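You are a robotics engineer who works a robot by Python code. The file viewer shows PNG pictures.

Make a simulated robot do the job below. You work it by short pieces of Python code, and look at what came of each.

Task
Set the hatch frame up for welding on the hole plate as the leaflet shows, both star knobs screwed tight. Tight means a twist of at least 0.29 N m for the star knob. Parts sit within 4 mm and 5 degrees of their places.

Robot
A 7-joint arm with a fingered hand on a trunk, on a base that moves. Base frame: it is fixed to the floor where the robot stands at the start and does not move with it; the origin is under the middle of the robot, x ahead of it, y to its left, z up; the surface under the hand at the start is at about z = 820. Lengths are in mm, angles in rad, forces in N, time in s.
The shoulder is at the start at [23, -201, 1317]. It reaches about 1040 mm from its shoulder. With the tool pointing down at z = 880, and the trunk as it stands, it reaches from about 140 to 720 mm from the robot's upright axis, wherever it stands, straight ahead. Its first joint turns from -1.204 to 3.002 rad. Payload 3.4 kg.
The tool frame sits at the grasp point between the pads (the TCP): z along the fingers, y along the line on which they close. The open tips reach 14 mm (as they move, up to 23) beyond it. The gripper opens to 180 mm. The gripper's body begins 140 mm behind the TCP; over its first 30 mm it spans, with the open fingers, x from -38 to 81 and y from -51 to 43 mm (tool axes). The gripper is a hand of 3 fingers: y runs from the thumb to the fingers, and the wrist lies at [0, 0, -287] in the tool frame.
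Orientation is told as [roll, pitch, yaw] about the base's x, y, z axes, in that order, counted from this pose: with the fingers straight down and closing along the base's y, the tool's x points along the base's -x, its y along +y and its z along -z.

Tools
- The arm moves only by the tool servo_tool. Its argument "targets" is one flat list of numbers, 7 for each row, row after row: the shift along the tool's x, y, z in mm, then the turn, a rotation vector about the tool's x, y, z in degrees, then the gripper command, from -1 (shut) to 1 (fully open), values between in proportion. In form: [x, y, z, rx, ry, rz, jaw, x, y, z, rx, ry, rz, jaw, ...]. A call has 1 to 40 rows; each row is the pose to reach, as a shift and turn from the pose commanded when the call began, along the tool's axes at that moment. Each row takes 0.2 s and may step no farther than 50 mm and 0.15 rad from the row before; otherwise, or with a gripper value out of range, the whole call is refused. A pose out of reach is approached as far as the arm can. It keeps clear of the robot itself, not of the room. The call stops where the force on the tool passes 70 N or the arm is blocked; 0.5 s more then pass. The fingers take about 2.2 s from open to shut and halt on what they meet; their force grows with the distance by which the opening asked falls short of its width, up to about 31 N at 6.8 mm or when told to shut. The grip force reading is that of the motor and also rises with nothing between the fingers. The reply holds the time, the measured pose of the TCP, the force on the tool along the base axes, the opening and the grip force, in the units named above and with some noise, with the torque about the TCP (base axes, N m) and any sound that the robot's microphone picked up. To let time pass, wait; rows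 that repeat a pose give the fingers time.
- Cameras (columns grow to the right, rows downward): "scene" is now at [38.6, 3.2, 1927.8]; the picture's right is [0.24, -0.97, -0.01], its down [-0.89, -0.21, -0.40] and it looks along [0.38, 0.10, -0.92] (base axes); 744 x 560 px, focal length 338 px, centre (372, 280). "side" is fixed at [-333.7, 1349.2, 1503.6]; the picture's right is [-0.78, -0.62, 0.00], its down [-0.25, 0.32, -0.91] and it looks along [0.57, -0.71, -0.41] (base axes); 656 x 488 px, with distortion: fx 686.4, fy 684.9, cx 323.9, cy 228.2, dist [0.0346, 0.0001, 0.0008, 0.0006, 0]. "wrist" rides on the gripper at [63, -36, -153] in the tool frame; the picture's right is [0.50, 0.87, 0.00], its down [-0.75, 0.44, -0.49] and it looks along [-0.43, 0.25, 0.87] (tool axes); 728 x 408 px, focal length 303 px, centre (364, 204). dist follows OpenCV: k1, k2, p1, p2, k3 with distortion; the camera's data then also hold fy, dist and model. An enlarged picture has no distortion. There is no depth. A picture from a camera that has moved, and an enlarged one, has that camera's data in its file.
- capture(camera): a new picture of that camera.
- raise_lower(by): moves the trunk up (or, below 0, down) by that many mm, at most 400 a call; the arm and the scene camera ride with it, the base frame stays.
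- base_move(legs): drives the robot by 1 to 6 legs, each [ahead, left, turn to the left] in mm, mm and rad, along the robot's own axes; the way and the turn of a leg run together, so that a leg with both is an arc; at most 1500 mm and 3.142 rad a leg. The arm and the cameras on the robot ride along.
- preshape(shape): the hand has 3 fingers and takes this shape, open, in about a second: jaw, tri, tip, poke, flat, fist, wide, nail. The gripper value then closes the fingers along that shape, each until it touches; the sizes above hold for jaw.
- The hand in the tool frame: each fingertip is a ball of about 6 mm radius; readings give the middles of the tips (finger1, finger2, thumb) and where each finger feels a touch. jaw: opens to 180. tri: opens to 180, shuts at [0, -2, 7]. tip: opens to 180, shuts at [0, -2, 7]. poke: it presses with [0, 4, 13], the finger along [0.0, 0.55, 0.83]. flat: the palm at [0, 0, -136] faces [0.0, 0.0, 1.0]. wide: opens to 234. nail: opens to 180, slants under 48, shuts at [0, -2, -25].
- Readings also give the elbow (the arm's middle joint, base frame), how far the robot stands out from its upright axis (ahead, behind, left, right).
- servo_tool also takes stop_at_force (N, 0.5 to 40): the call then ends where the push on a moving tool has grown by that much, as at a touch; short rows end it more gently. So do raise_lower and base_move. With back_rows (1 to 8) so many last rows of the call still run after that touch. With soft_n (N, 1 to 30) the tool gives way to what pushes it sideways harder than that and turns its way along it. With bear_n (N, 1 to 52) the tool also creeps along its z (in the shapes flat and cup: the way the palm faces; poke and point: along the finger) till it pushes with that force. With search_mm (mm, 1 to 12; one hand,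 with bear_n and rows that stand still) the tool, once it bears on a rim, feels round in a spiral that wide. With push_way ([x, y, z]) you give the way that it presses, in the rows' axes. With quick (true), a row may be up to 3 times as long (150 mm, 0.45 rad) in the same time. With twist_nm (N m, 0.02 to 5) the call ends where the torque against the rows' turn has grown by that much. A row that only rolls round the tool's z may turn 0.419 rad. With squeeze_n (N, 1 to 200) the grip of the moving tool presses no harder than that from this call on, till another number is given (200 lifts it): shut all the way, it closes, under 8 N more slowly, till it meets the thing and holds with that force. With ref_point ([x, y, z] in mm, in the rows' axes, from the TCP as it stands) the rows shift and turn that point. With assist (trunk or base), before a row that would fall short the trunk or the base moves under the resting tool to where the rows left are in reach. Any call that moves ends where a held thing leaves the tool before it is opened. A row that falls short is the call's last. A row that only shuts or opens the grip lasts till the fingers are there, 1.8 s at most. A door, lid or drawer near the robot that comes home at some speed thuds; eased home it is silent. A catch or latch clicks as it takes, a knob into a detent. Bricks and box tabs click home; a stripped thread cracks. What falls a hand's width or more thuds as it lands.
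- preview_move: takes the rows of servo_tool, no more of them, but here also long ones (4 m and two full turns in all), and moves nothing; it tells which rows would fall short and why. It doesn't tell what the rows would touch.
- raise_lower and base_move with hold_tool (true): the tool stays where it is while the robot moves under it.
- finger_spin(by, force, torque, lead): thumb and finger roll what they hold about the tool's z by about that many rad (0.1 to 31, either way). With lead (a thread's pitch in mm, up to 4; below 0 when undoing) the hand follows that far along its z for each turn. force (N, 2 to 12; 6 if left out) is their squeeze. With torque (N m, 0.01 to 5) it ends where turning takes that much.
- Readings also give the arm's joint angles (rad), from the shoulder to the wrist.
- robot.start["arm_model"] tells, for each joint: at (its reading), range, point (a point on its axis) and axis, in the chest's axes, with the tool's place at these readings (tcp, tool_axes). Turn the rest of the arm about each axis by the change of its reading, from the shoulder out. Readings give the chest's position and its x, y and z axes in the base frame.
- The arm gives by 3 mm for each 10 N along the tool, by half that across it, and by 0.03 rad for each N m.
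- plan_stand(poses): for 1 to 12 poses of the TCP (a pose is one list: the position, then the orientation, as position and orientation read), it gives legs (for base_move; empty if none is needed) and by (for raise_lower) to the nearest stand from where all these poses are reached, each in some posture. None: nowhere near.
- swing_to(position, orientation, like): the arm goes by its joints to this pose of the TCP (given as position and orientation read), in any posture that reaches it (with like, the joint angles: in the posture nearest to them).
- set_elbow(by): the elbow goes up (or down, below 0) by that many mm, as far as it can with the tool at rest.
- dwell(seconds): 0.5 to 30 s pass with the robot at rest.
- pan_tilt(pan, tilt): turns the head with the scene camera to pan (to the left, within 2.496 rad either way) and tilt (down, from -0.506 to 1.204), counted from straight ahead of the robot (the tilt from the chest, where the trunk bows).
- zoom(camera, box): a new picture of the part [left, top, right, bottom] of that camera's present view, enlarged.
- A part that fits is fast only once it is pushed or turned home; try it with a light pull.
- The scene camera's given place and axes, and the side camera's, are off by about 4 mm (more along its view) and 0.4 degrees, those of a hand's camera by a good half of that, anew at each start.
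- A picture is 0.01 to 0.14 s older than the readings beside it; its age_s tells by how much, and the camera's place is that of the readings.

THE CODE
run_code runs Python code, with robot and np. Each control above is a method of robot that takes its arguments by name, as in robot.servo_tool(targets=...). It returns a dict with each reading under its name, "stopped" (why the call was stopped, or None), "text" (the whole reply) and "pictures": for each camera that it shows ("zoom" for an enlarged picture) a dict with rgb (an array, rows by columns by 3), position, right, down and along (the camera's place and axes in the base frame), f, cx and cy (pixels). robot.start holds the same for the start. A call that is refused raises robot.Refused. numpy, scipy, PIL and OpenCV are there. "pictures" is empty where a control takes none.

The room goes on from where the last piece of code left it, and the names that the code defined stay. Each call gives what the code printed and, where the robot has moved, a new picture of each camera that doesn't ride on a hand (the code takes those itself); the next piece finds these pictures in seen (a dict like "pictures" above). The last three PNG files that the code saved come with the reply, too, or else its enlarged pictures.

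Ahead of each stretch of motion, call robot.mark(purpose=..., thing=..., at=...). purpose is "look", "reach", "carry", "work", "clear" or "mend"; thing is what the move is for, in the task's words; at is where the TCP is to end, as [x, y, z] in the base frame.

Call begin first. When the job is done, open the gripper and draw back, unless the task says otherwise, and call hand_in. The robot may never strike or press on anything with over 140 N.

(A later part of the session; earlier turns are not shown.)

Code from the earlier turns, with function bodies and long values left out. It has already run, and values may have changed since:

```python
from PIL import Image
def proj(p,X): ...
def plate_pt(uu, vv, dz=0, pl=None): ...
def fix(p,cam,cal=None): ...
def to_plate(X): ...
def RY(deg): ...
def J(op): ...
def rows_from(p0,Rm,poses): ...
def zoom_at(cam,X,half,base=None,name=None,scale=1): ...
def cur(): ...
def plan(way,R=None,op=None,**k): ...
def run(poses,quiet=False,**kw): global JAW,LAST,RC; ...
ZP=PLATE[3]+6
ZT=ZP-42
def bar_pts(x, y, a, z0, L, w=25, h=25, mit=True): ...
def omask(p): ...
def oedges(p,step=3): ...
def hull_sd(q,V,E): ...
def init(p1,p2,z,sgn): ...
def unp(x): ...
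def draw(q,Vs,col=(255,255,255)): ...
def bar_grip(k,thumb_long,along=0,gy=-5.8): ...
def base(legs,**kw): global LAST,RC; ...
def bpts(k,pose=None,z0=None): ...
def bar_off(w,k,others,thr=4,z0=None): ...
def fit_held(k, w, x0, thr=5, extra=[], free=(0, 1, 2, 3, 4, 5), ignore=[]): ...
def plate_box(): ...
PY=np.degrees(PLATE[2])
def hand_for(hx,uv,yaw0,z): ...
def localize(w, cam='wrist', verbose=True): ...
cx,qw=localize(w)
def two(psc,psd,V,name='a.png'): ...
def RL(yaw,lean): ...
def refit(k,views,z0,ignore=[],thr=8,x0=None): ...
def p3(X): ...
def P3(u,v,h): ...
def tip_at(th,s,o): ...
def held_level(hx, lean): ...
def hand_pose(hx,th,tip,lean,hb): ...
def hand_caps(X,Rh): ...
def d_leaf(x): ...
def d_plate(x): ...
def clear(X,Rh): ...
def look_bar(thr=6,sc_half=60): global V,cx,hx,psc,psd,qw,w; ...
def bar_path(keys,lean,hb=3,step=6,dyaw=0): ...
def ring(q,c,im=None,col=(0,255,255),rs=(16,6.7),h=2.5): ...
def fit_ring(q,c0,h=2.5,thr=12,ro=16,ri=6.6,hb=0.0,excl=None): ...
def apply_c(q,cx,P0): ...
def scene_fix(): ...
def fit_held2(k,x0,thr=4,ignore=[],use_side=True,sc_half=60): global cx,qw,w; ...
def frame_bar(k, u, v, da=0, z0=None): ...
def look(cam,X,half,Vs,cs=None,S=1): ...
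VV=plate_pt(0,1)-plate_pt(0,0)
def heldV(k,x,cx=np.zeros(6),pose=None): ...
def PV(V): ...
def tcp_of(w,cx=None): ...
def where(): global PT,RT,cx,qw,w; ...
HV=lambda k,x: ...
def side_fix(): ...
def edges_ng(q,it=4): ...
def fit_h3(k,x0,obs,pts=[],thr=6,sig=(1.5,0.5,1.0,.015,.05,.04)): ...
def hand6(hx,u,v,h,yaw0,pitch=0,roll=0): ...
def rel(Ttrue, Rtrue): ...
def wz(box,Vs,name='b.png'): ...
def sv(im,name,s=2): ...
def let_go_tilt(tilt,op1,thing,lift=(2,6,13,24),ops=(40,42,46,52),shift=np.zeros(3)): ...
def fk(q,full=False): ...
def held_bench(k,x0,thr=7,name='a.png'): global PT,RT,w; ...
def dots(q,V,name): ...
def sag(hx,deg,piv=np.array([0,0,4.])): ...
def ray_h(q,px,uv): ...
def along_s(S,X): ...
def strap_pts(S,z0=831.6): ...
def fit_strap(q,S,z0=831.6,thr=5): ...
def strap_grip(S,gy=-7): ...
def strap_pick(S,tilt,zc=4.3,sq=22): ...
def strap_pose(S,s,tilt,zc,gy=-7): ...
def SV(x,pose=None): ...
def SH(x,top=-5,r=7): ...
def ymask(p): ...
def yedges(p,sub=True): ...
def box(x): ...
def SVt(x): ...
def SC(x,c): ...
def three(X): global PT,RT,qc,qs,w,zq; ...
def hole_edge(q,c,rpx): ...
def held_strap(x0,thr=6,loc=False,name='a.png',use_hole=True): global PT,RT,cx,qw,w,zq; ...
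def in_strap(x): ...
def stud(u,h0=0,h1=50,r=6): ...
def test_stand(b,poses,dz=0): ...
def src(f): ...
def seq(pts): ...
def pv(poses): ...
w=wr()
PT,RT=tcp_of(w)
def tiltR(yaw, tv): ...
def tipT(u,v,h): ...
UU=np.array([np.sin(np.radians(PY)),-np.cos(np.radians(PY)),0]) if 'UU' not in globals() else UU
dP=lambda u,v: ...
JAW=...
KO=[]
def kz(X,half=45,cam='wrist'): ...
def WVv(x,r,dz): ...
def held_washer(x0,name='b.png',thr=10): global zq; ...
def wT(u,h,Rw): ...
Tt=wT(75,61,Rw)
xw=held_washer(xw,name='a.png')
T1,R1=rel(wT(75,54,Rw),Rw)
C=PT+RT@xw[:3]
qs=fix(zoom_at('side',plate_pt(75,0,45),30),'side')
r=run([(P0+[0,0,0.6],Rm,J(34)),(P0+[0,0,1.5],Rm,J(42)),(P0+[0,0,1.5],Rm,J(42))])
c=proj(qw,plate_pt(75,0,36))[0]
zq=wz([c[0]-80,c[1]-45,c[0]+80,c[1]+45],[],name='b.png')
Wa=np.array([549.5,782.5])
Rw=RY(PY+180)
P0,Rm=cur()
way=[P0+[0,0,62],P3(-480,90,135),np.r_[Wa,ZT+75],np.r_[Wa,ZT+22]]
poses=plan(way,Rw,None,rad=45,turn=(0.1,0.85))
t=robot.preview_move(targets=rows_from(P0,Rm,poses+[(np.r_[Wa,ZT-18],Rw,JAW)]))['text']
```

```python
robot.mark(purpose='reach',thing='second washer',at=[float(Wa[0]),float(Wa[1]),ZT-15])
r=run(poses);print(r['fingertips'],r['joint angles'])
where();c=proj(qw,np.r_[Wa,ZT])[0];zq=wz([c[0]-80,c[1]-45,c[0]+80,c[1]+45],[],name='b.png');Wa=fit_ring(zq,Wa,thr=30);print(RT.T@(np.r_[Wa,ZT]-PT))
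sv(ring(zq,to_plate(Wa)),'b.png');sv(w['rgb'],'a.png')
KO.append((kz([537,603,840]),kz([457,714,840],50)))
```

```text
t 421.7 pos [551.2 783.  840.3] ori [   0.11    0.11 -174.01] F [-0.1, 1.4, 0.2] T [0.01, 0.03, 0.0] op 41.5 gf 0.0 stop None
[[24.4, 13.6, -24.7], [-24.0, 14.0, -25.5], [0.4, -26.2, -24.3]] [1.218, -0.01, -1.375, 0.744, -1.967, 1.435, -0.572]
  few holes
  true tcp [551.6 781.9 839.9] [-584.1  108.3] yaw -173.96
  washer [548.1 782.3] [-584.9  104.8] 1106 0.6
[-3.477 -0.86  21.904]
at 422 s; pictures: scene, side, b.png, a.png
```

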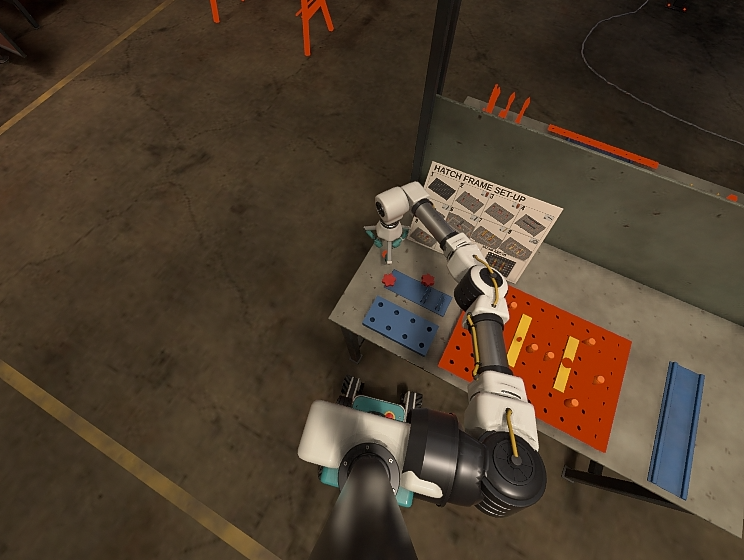

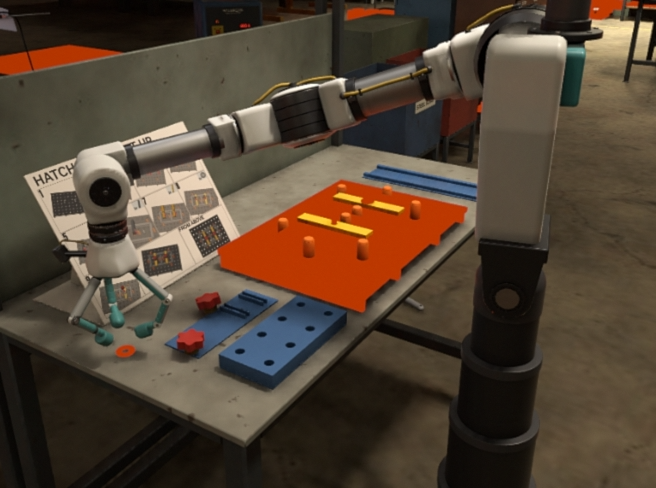

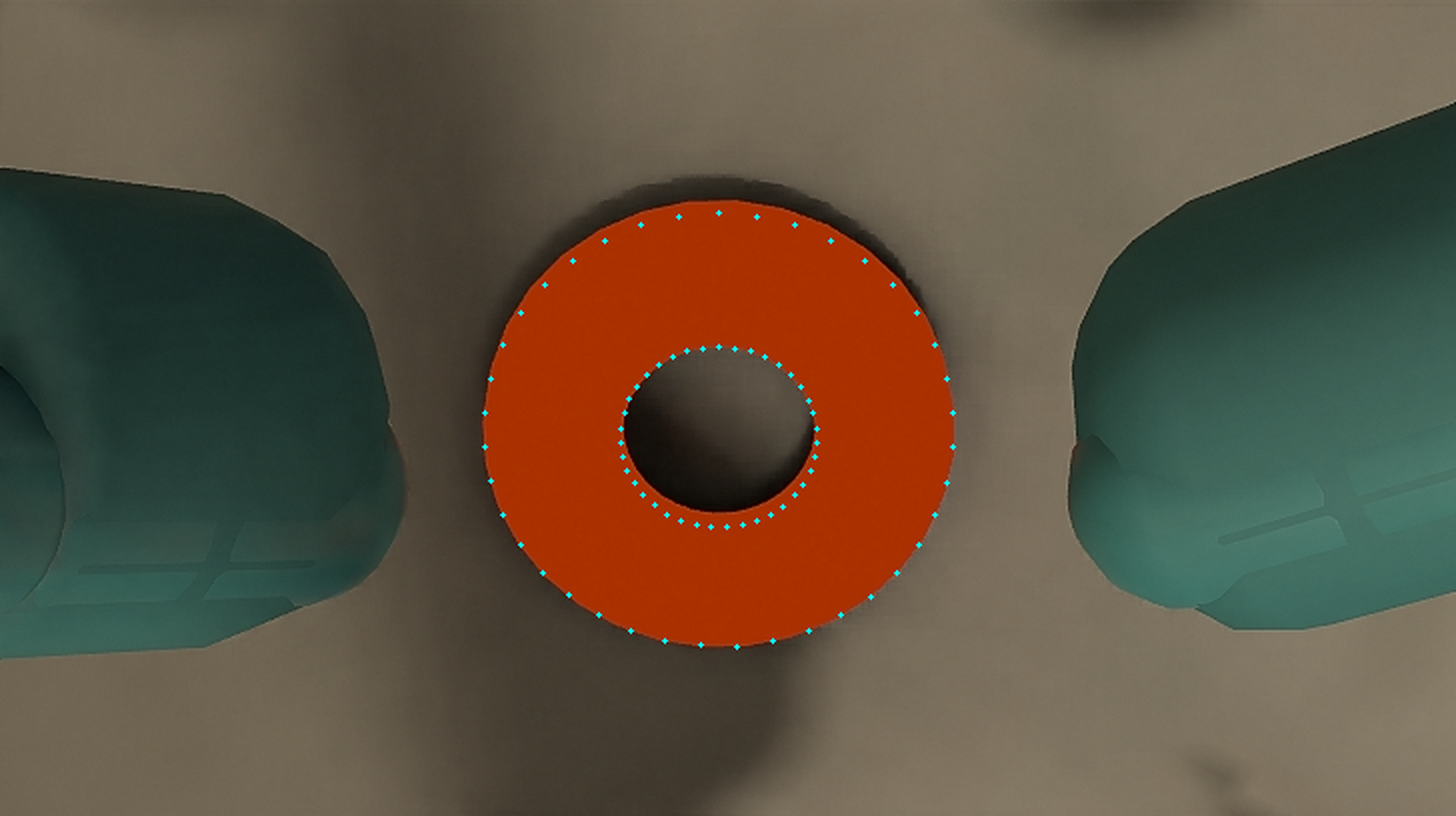

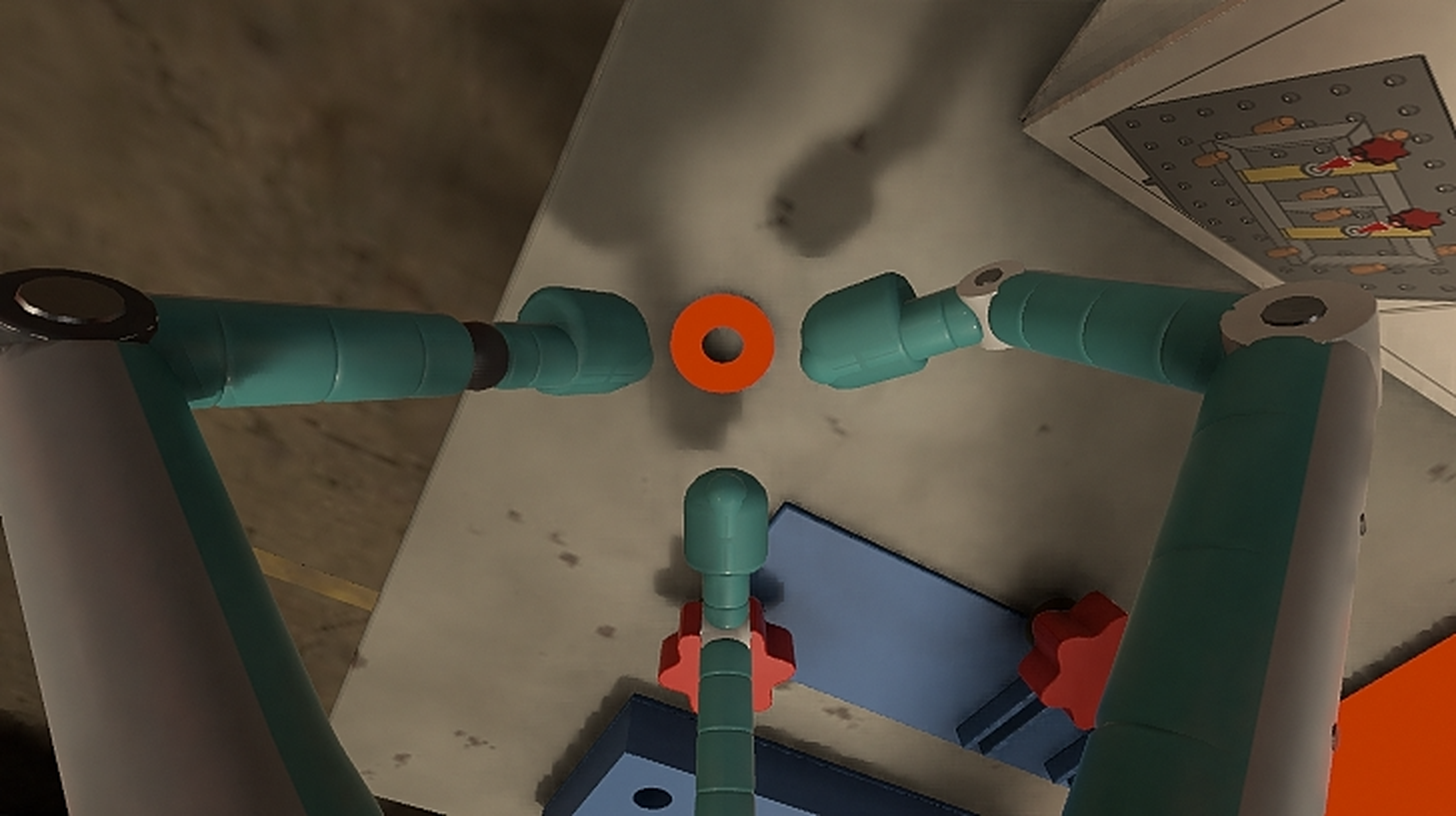

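```python
P0,Rm=cur();d=np.r_[Wa-PT[:2],0];H0=PT[2]-ZT+16
zs=[H0-z for z in (33,28,23,18,13,9,6,4,2.5,1,-0.5,-2,-3.5,-5)]
r=run([(P0+d*min(1,z/15)+[0,0,-z],Rm,JAW) for z in zs],stop_at_force=2.5);print(r['fingertips'],r.get('touch'))
where();c=proj(qw,np.r_[Wa,ZT])[0];zq=wz([c[0]-80,c[1]-45,c[0]+80,c[1]+45],[],name='a.png');Wa=fit_ring(zq,Wa,thr=20);e=RT.T@(np.r_[Wa,ZT]-PT);print(e)
if r['stopped'] and np.hypot(e[0],e[1])<3 and abs(e[2]+16)<2.5:
    P0,Rm=cur()
    r=run([(P0,Rm,JAW)]*2+[(P0,Rm,-1.0)]*4,bear_n=3,squeeze_n=5);print(r['fingertips'],r.get('touch'))
    if r.get('touch') and all(r['touch']) and r['opening']>22:
        robot.mark(purpose='carry',thing='second washer',at=[float(v) for v in plate_pt(-75,0,20)])
        P0,Rm=cur()
        r=run([(P0+[0,0,z],Rm,-1.0) for z in (4,10,18,26,34,40)]);print(r['fingertips'],r.get('touch'))
        where();xw=held_washer(np.array([-0.9,-0.5,-16.3,0,0]))
```

```text
t 424.9 pos [546.9 782.9 803.4] ori [   0.      0.23 -174.01] F [-0.1, -0.9, 2.0] T [0.09, 0.0, 0.02] op 42.1 gf 0.2 stop stopped in row 13: the force on the tool changed by as much as was asked; the commanded pose now lies on the row's line, as far along as the tool got
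[[24.2, 14.0, -24.9], [-24.0, 14.0, -25.5], [0.4, -26.2, -24.3]] [None, None, [-0.6, -27.2, -17.3]]
  few holes
  true tcp [547.4 784.  802.5] [-586.7  104.2] yaw -174.09
  washer [546.6 783.2] [-585.9  103.4] 1327 0.8
[ -0.817   0.742 -15.416]
t 426.9 pos [546.8 782.9 803.8] ori [   0.      0.23 -174.01] F [0.9, -0.1, 3.8] T [0.01, 0.0, 0.02] op 26.4 gf 4.9 stop None
[[17.4, 9.5, -24.7], [-17.0, 8.8, -25.1], [-0.6, -17.9, -27.2]] [[13.2, 7.3, -19.2], [-13.6, 7.9, -19.7], [0.3, -16.6, -20.4]]
t 428.7 pos [547.6 783.5 841.6] ori [   0.11    0.23 -174.01] F [-0.4, -1.5, -0.3] T [0.0, -0.04, -0.01] op 26.3 gf 5.0 stop None
[[16.4, 9.8, -25.2], [-17.0, 8.8, -25.1], [-0.9, -18.4, -25.2]] [[12.6, 6.9, -20.3], [-13.5, 6.7, -20.1], [-0.4, -17.3, -19.7]]
  few holes
  true tcp [547.2 782.8 840.6] [-585.5  103.9] yaw -174.05
  washer in hand [ -2.098  -1.525 -15.456] [-0.634 -1.153] 911 0.89
at 429 s; pictures: scene, side, a.png, b.png
```

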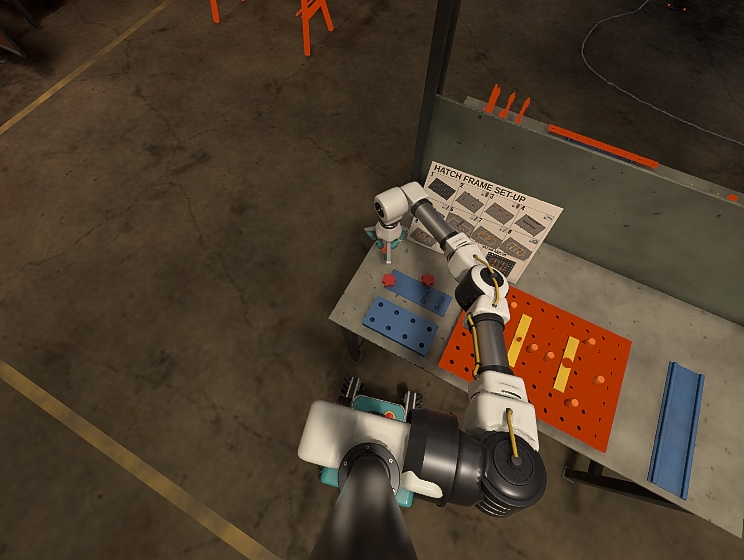

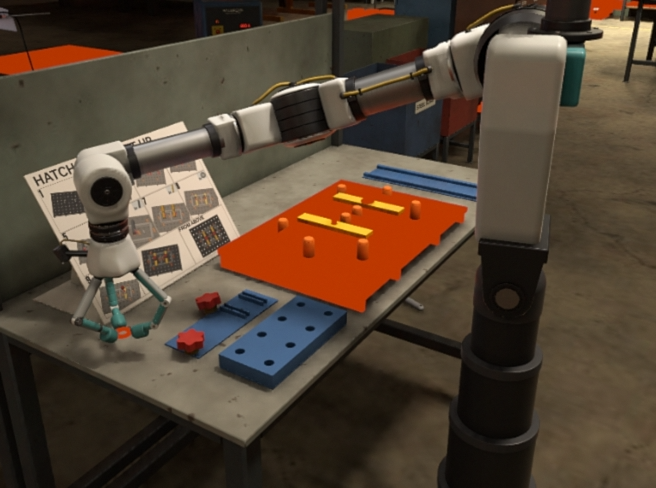

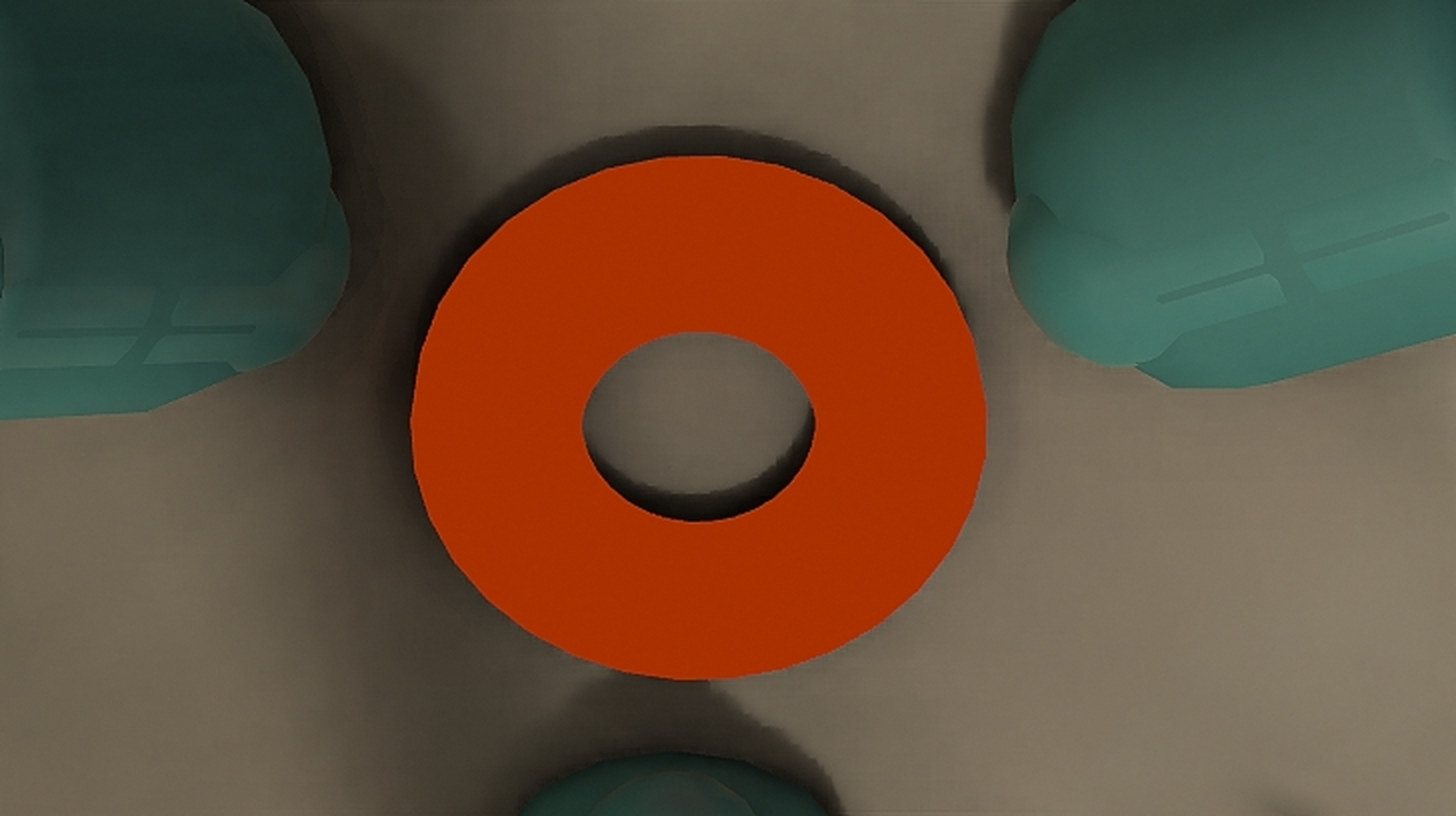

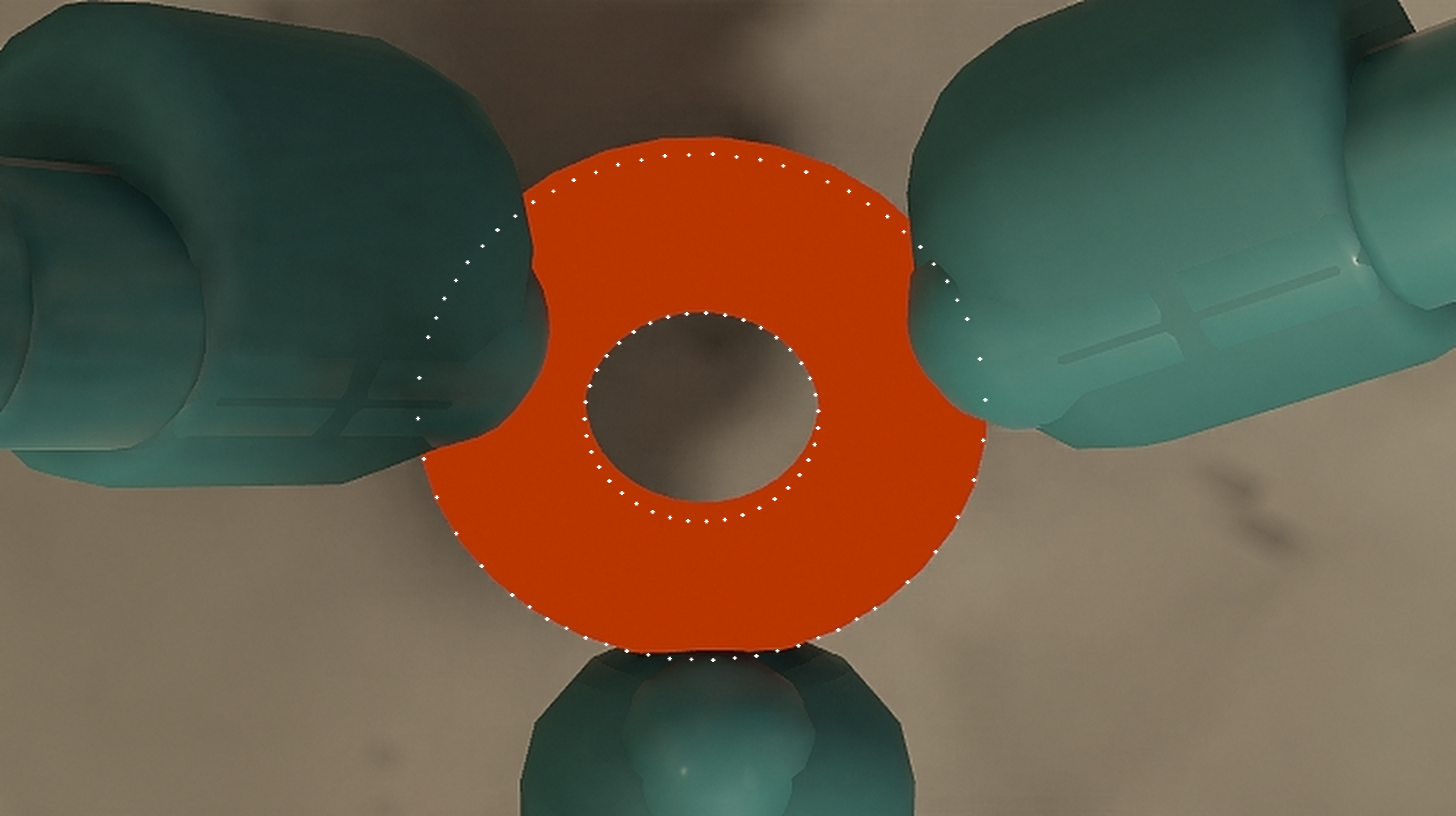

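```python
xw=np.array([-1.7,-1.7,-16.2,0,0]);Rw=RY(PY+180)
P0,Rm=cur();Tt=wT(-75,61,Rw)
way=[P0+[0,0,70]+UU*45-VV*8,wT(-120,86,Rw)+VV*10,Tt]
poses=plan(way,Rw,None,rad=45,vmax=34,acc=7);print(len(poses))
print(np.array([np.r_[to_plate(p),p[2]+16-ZP] for p,_,_ in poses]).round(0).tolist())
t=robot.preview_move(targets=rows_from(P0,Rm,poses))['text'];print(t)
if 'fall short' not in t:
    r=run(poses);print(r['fingertips'],r.get('touch'),r['joint angles'])
    where();xw=held_washer(xw);C=PT+RT@xw[:3];print(to_plate(C),C[2]-ZP)
    dots(zq,[WVv(xw,16,-1.25),WVv(xw,6.6,-1.25),stud(-75,35,50,6)],'b.png')
```

```text
22
[[-584.0, 104.0, 1.0], [-578.0, 103.0, 10.0], [-569.0, 101.0, 24.0], [-556.0, 99.0, 43.0], [-532.0, 95.0, 61.0], [-502.0, 89.0, 69.0], [-470.0, 82.0, 71.0], [-438.0, 76.0, 72.0], [-406.0, 69.0, 73.0], [-375.0, 63.0, 75.0], [-343.0, 57.0, 76.0], [-311.0, 50.0, 78.0], [-279.0, 44.0, 79.0], [-247.0, 38.0, 80.0], [-216.0, 31.0, 82.0], [-184.0, 25.0, 83.0], [-152.0, 18.0, 84.0], [-123.0, 12.0, 81.0], [-101.0, 8.0, 74.0], [-86.0, 5.0, 68.0], [-77.0, 2.0, 63.0], [-73.0, 2.0, 61.0]]
every row is in reach
fingertips at the last pose, as now bent (base frame): [[516.0, 256.0, 931.0], [483.0, 252.0, 931.0], [497.0, 281.0, 932.0]]
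t 433.7 pos [499.3 261.7 905.3] ori [   0.      0.   -174.01] F [0.3, 0.5, -0.5] T [-0.02, 0.03, 0.0] op 26.3 gf 4.9 stop None
[[16.2, 8.1, -25.7], [-17.0, 8.8, -25.1], [-0.9, -18.4, -25.2]] [[12.8, 7.4, -19.1], [-14.0, 6.9, -18.9], [-0.4, -17.7, -19.8]] [1.056, 1.396, -1.319, 1.93, -1.756, 1.356, -0.773]
  localize 7 [ 1.605 -1.499  0.126] [ 0.006 -0.083 -0.031] res px 0.06
  true tcp [501.2 261.  905.5] [-71.5   3.1] yaw -173.97
  washer in hand [ -1.504  -1.977 -16.095] [ 1.683 -0.534] 676 0.62
[-73.523   1.627] 61.639256538839504
at 434 s; pictures: scene, side, b.png
```

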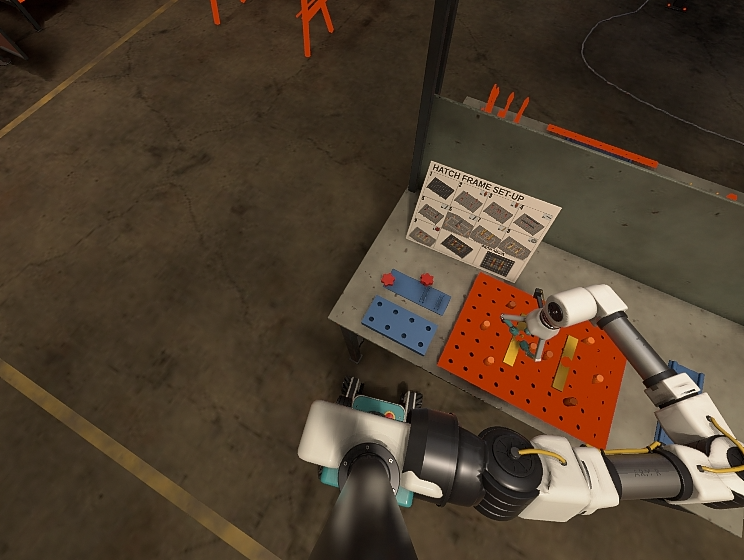

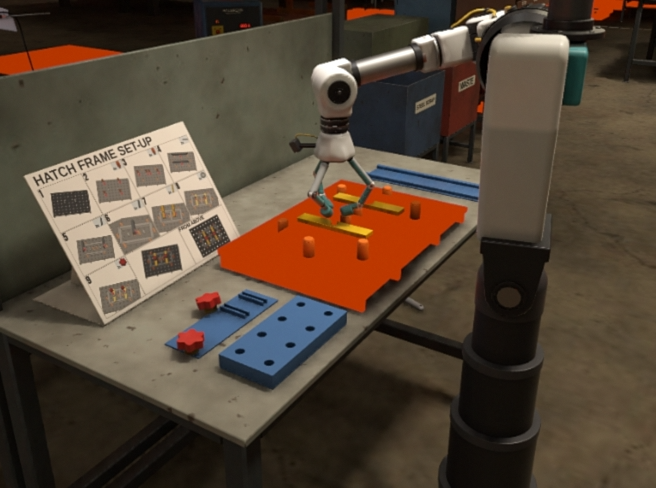

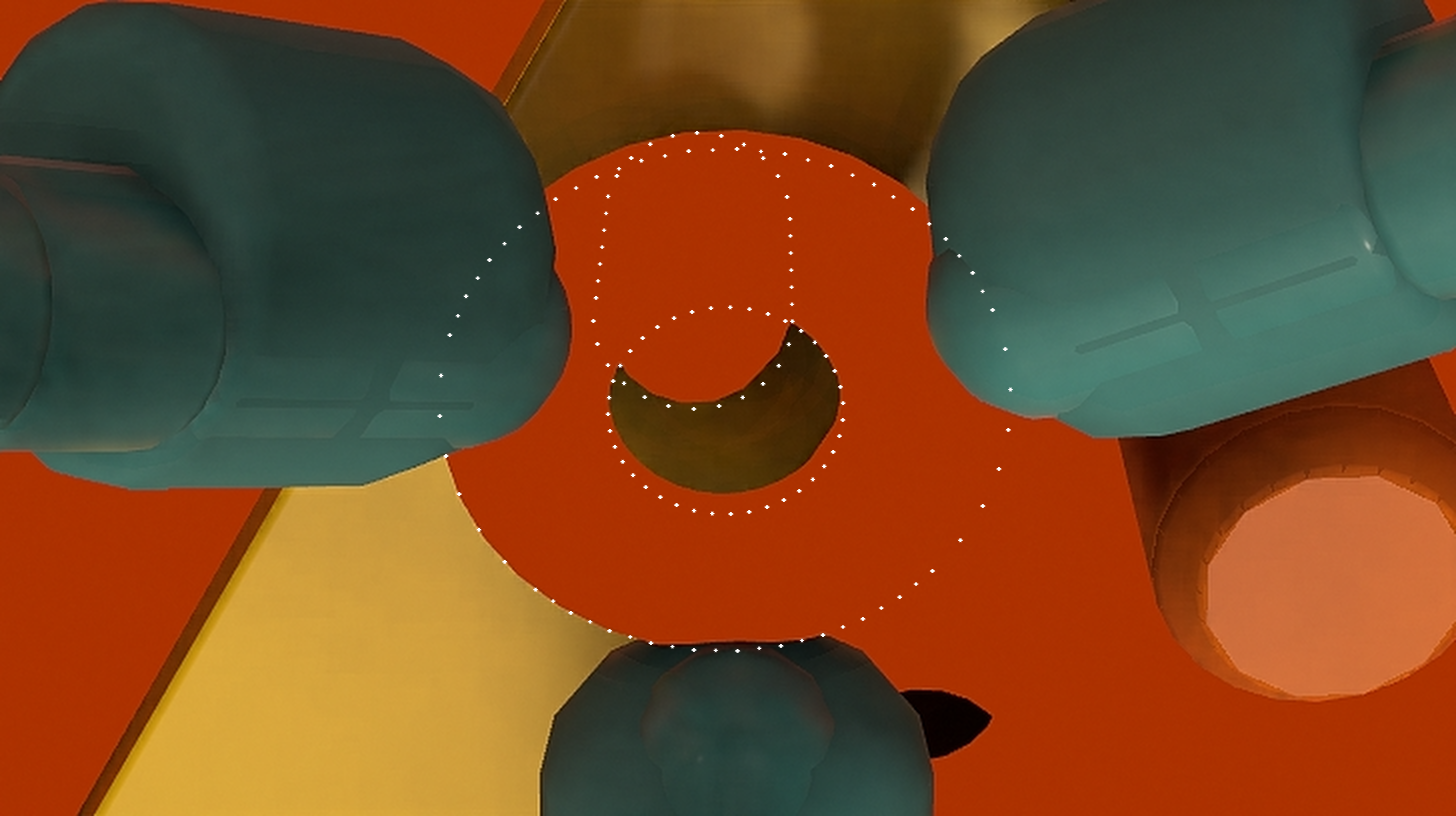

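```python
T1,R1=rel(wT(-75,54,Rw),Rw);P0,Rm=cur();print(T1-P0)
poses=[(P0+(T1-P0)*[0.7,0.7,0.5],R1,-1.0),(T1,R1,-1.0)]+[(T1+[0,0,-z],R1,-1.0) for z in (1.5,3,4.5,6.5,9,12,14.5,16.5,18,19.3,20.5,21.5)]
r=run(poses,stop_at_force=2);print(r['fingertips'],r.get('touch'))
where();C=PT+RT@xw[:3];print(to_plate(C),C[2]-ZP)
c=proj(qw,C)[0];zq=wz([c[0]-80,c[1]-45,c[0]+80,c[1]+45],[],name='b.png');dots(zq,[WVv(xw,16,-1.25),stud(-75,37,50,6)],'b.png')
qs=fix(zoom_at('side',plate_pt(-75,0,45),30),'side');sv(qs['rgb'],'c.png')
```

```text
[-1.768  1.319 -7.641]
t 436.8 pos [496.3 262.1 881.9] ori [   0.11    0.   -174.01] F [-0.2, 0.6, 0.0] T [-0.02, 0.01, 0.0] op 26.2 gf 4.8 stop stopped in row 13: the force on the tool changed by as much as was asked; the commanded pose now lies on the row's line, as far along as the tool got
[[17.0, 8.3, -25.0], [-17.0, 8.8, -25.1], [-0.9, -18.4, -25.2]] [[12.9, 6.9, -19.1], [-14.6, 7.1, -19.3], [-0.7, -18.1, -19.7]]
  localize 5 [ 1.199 -1.416 -0.399] [0.015 0.027 0.05 ] res px 0.09
  true tcp [499.5 262.1 881.1] [-72.8   1.5] yaw -173.95
[-74.811   0.044] 37.23654587811643
at 437 s; pictures: scene, side, b.png, c.png
```

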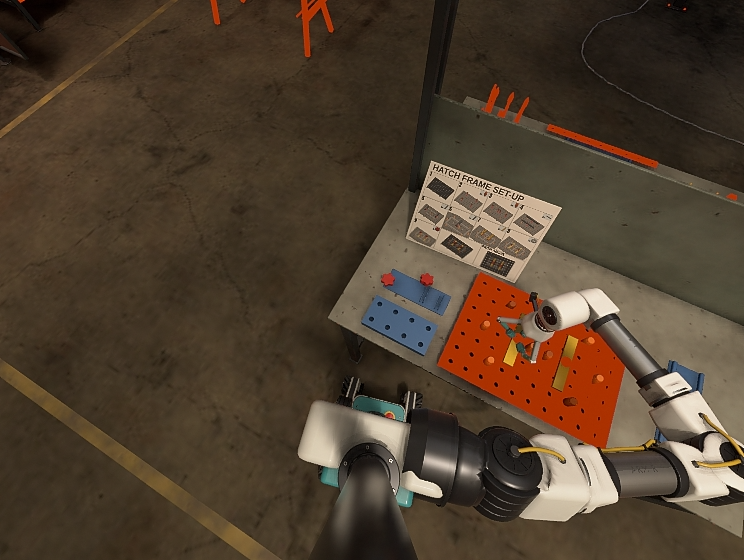

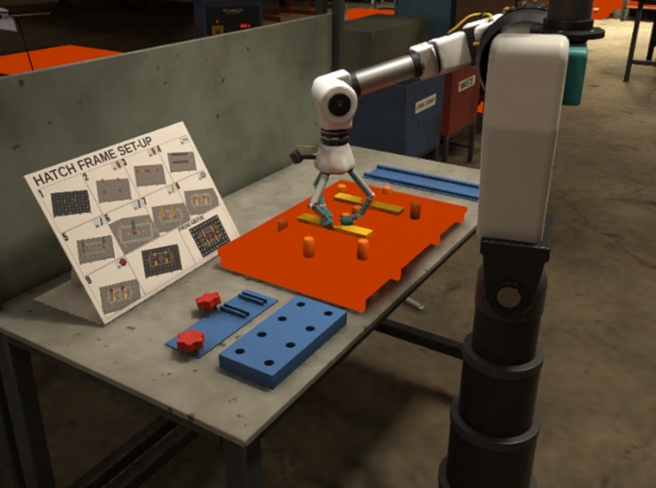

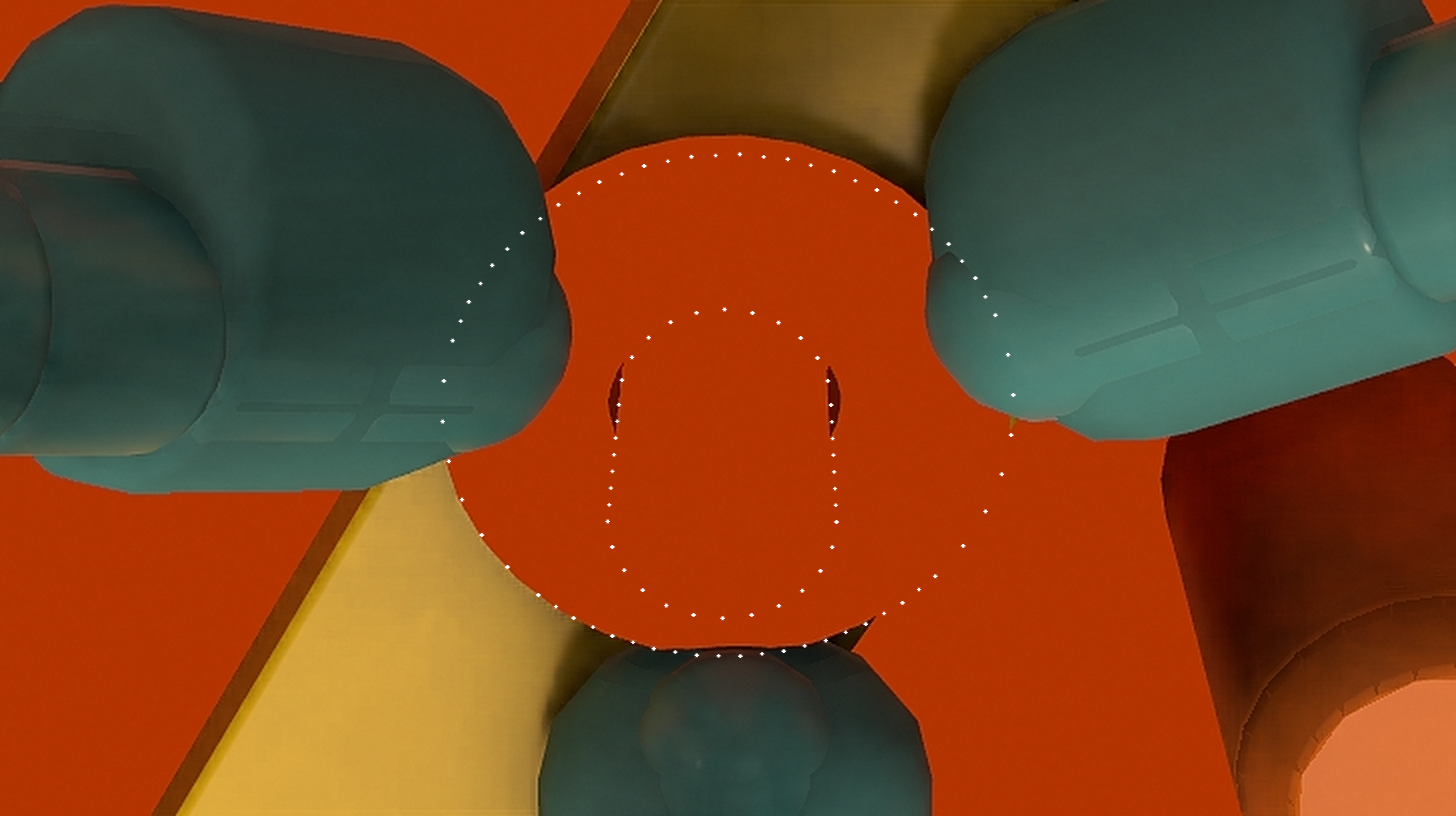

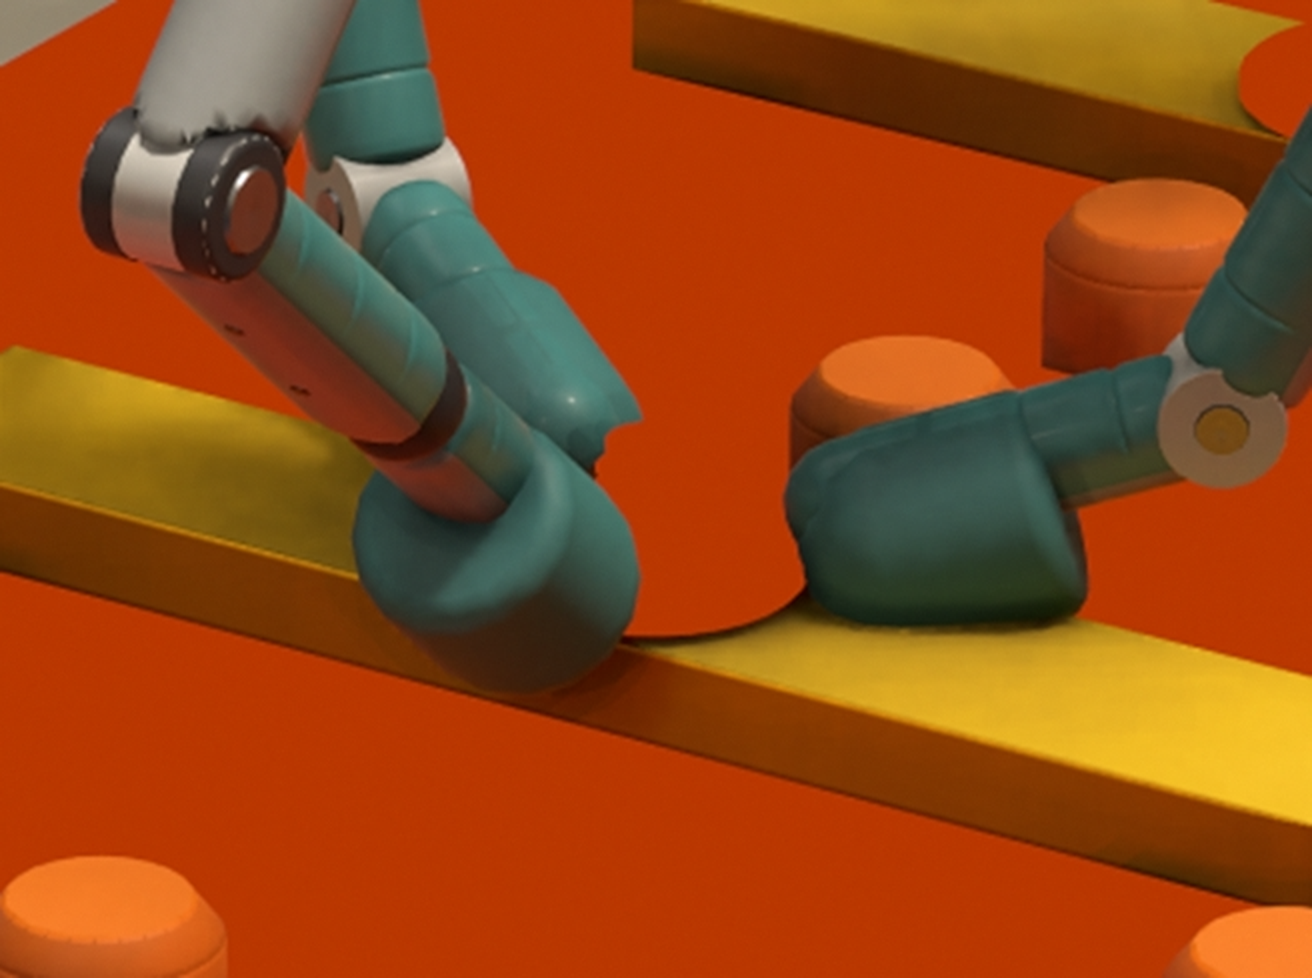

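```python
P0,Rm=cur();robot.mark(purpose='clear',thing='second washer',at=[float(P0[0]),float(P0[1]),float(P0[2]+40)])
r=run([(P0+[0,0,0.6],Rm,J(34)),(P0+[0,0,1.5],Rm,J(42)),(P0+[0,0,1.5],Rm,J(42))]);print(r['fingertips'],r.get('touch'))
where()
ks1=fix(zoom_at('side',[457,714,835],30),'side');ks2=fix(zoom_at('side',[537,603,835],30),'side')
kc1=fix(zoom_at('scene',[457,714,835],22),'scene');kc2=fix(zoom_at('scene',[537,603,835],22),'scene')
Image.fromarray(np.hstack([ks1['rgb'],ks2['rgb']])).save('a.png')
Image.fromarray(np.hstack([kc1['rgb'],kc2['rgb']])).save('b.png')
Image.fromarray(np.vstack([np.hstack([KO[0][1]['rgb'],KO[0][0]['rgb']]),np.hstack([KO[1][1]['rgb'],KO[1][0]['rgb']])])).save('c.png')
```

```text
t 438.4 pos [497.5 263.3 882.4] ori [   0.11    0.   -174.01] F [-1.0, -0.6, 0.3] T [-0.03, 0.03, -0.02] op 41.2 gf 0.2 stop None
[[22.7, 13.1, -23.9], [-23.0, 13.1, -24.5], [0.4, -27.2, -25.2]] None
  localize 5 [ 0.811 -1.386  0.394] [-0.007 -0.013  0.111] res px 0.09
  true tcp [499.4 262.4 882.2] [-73.    1.5] yaw -173.96
at 438 s; pictures: scene, side, a.png, b.png, c.png
```

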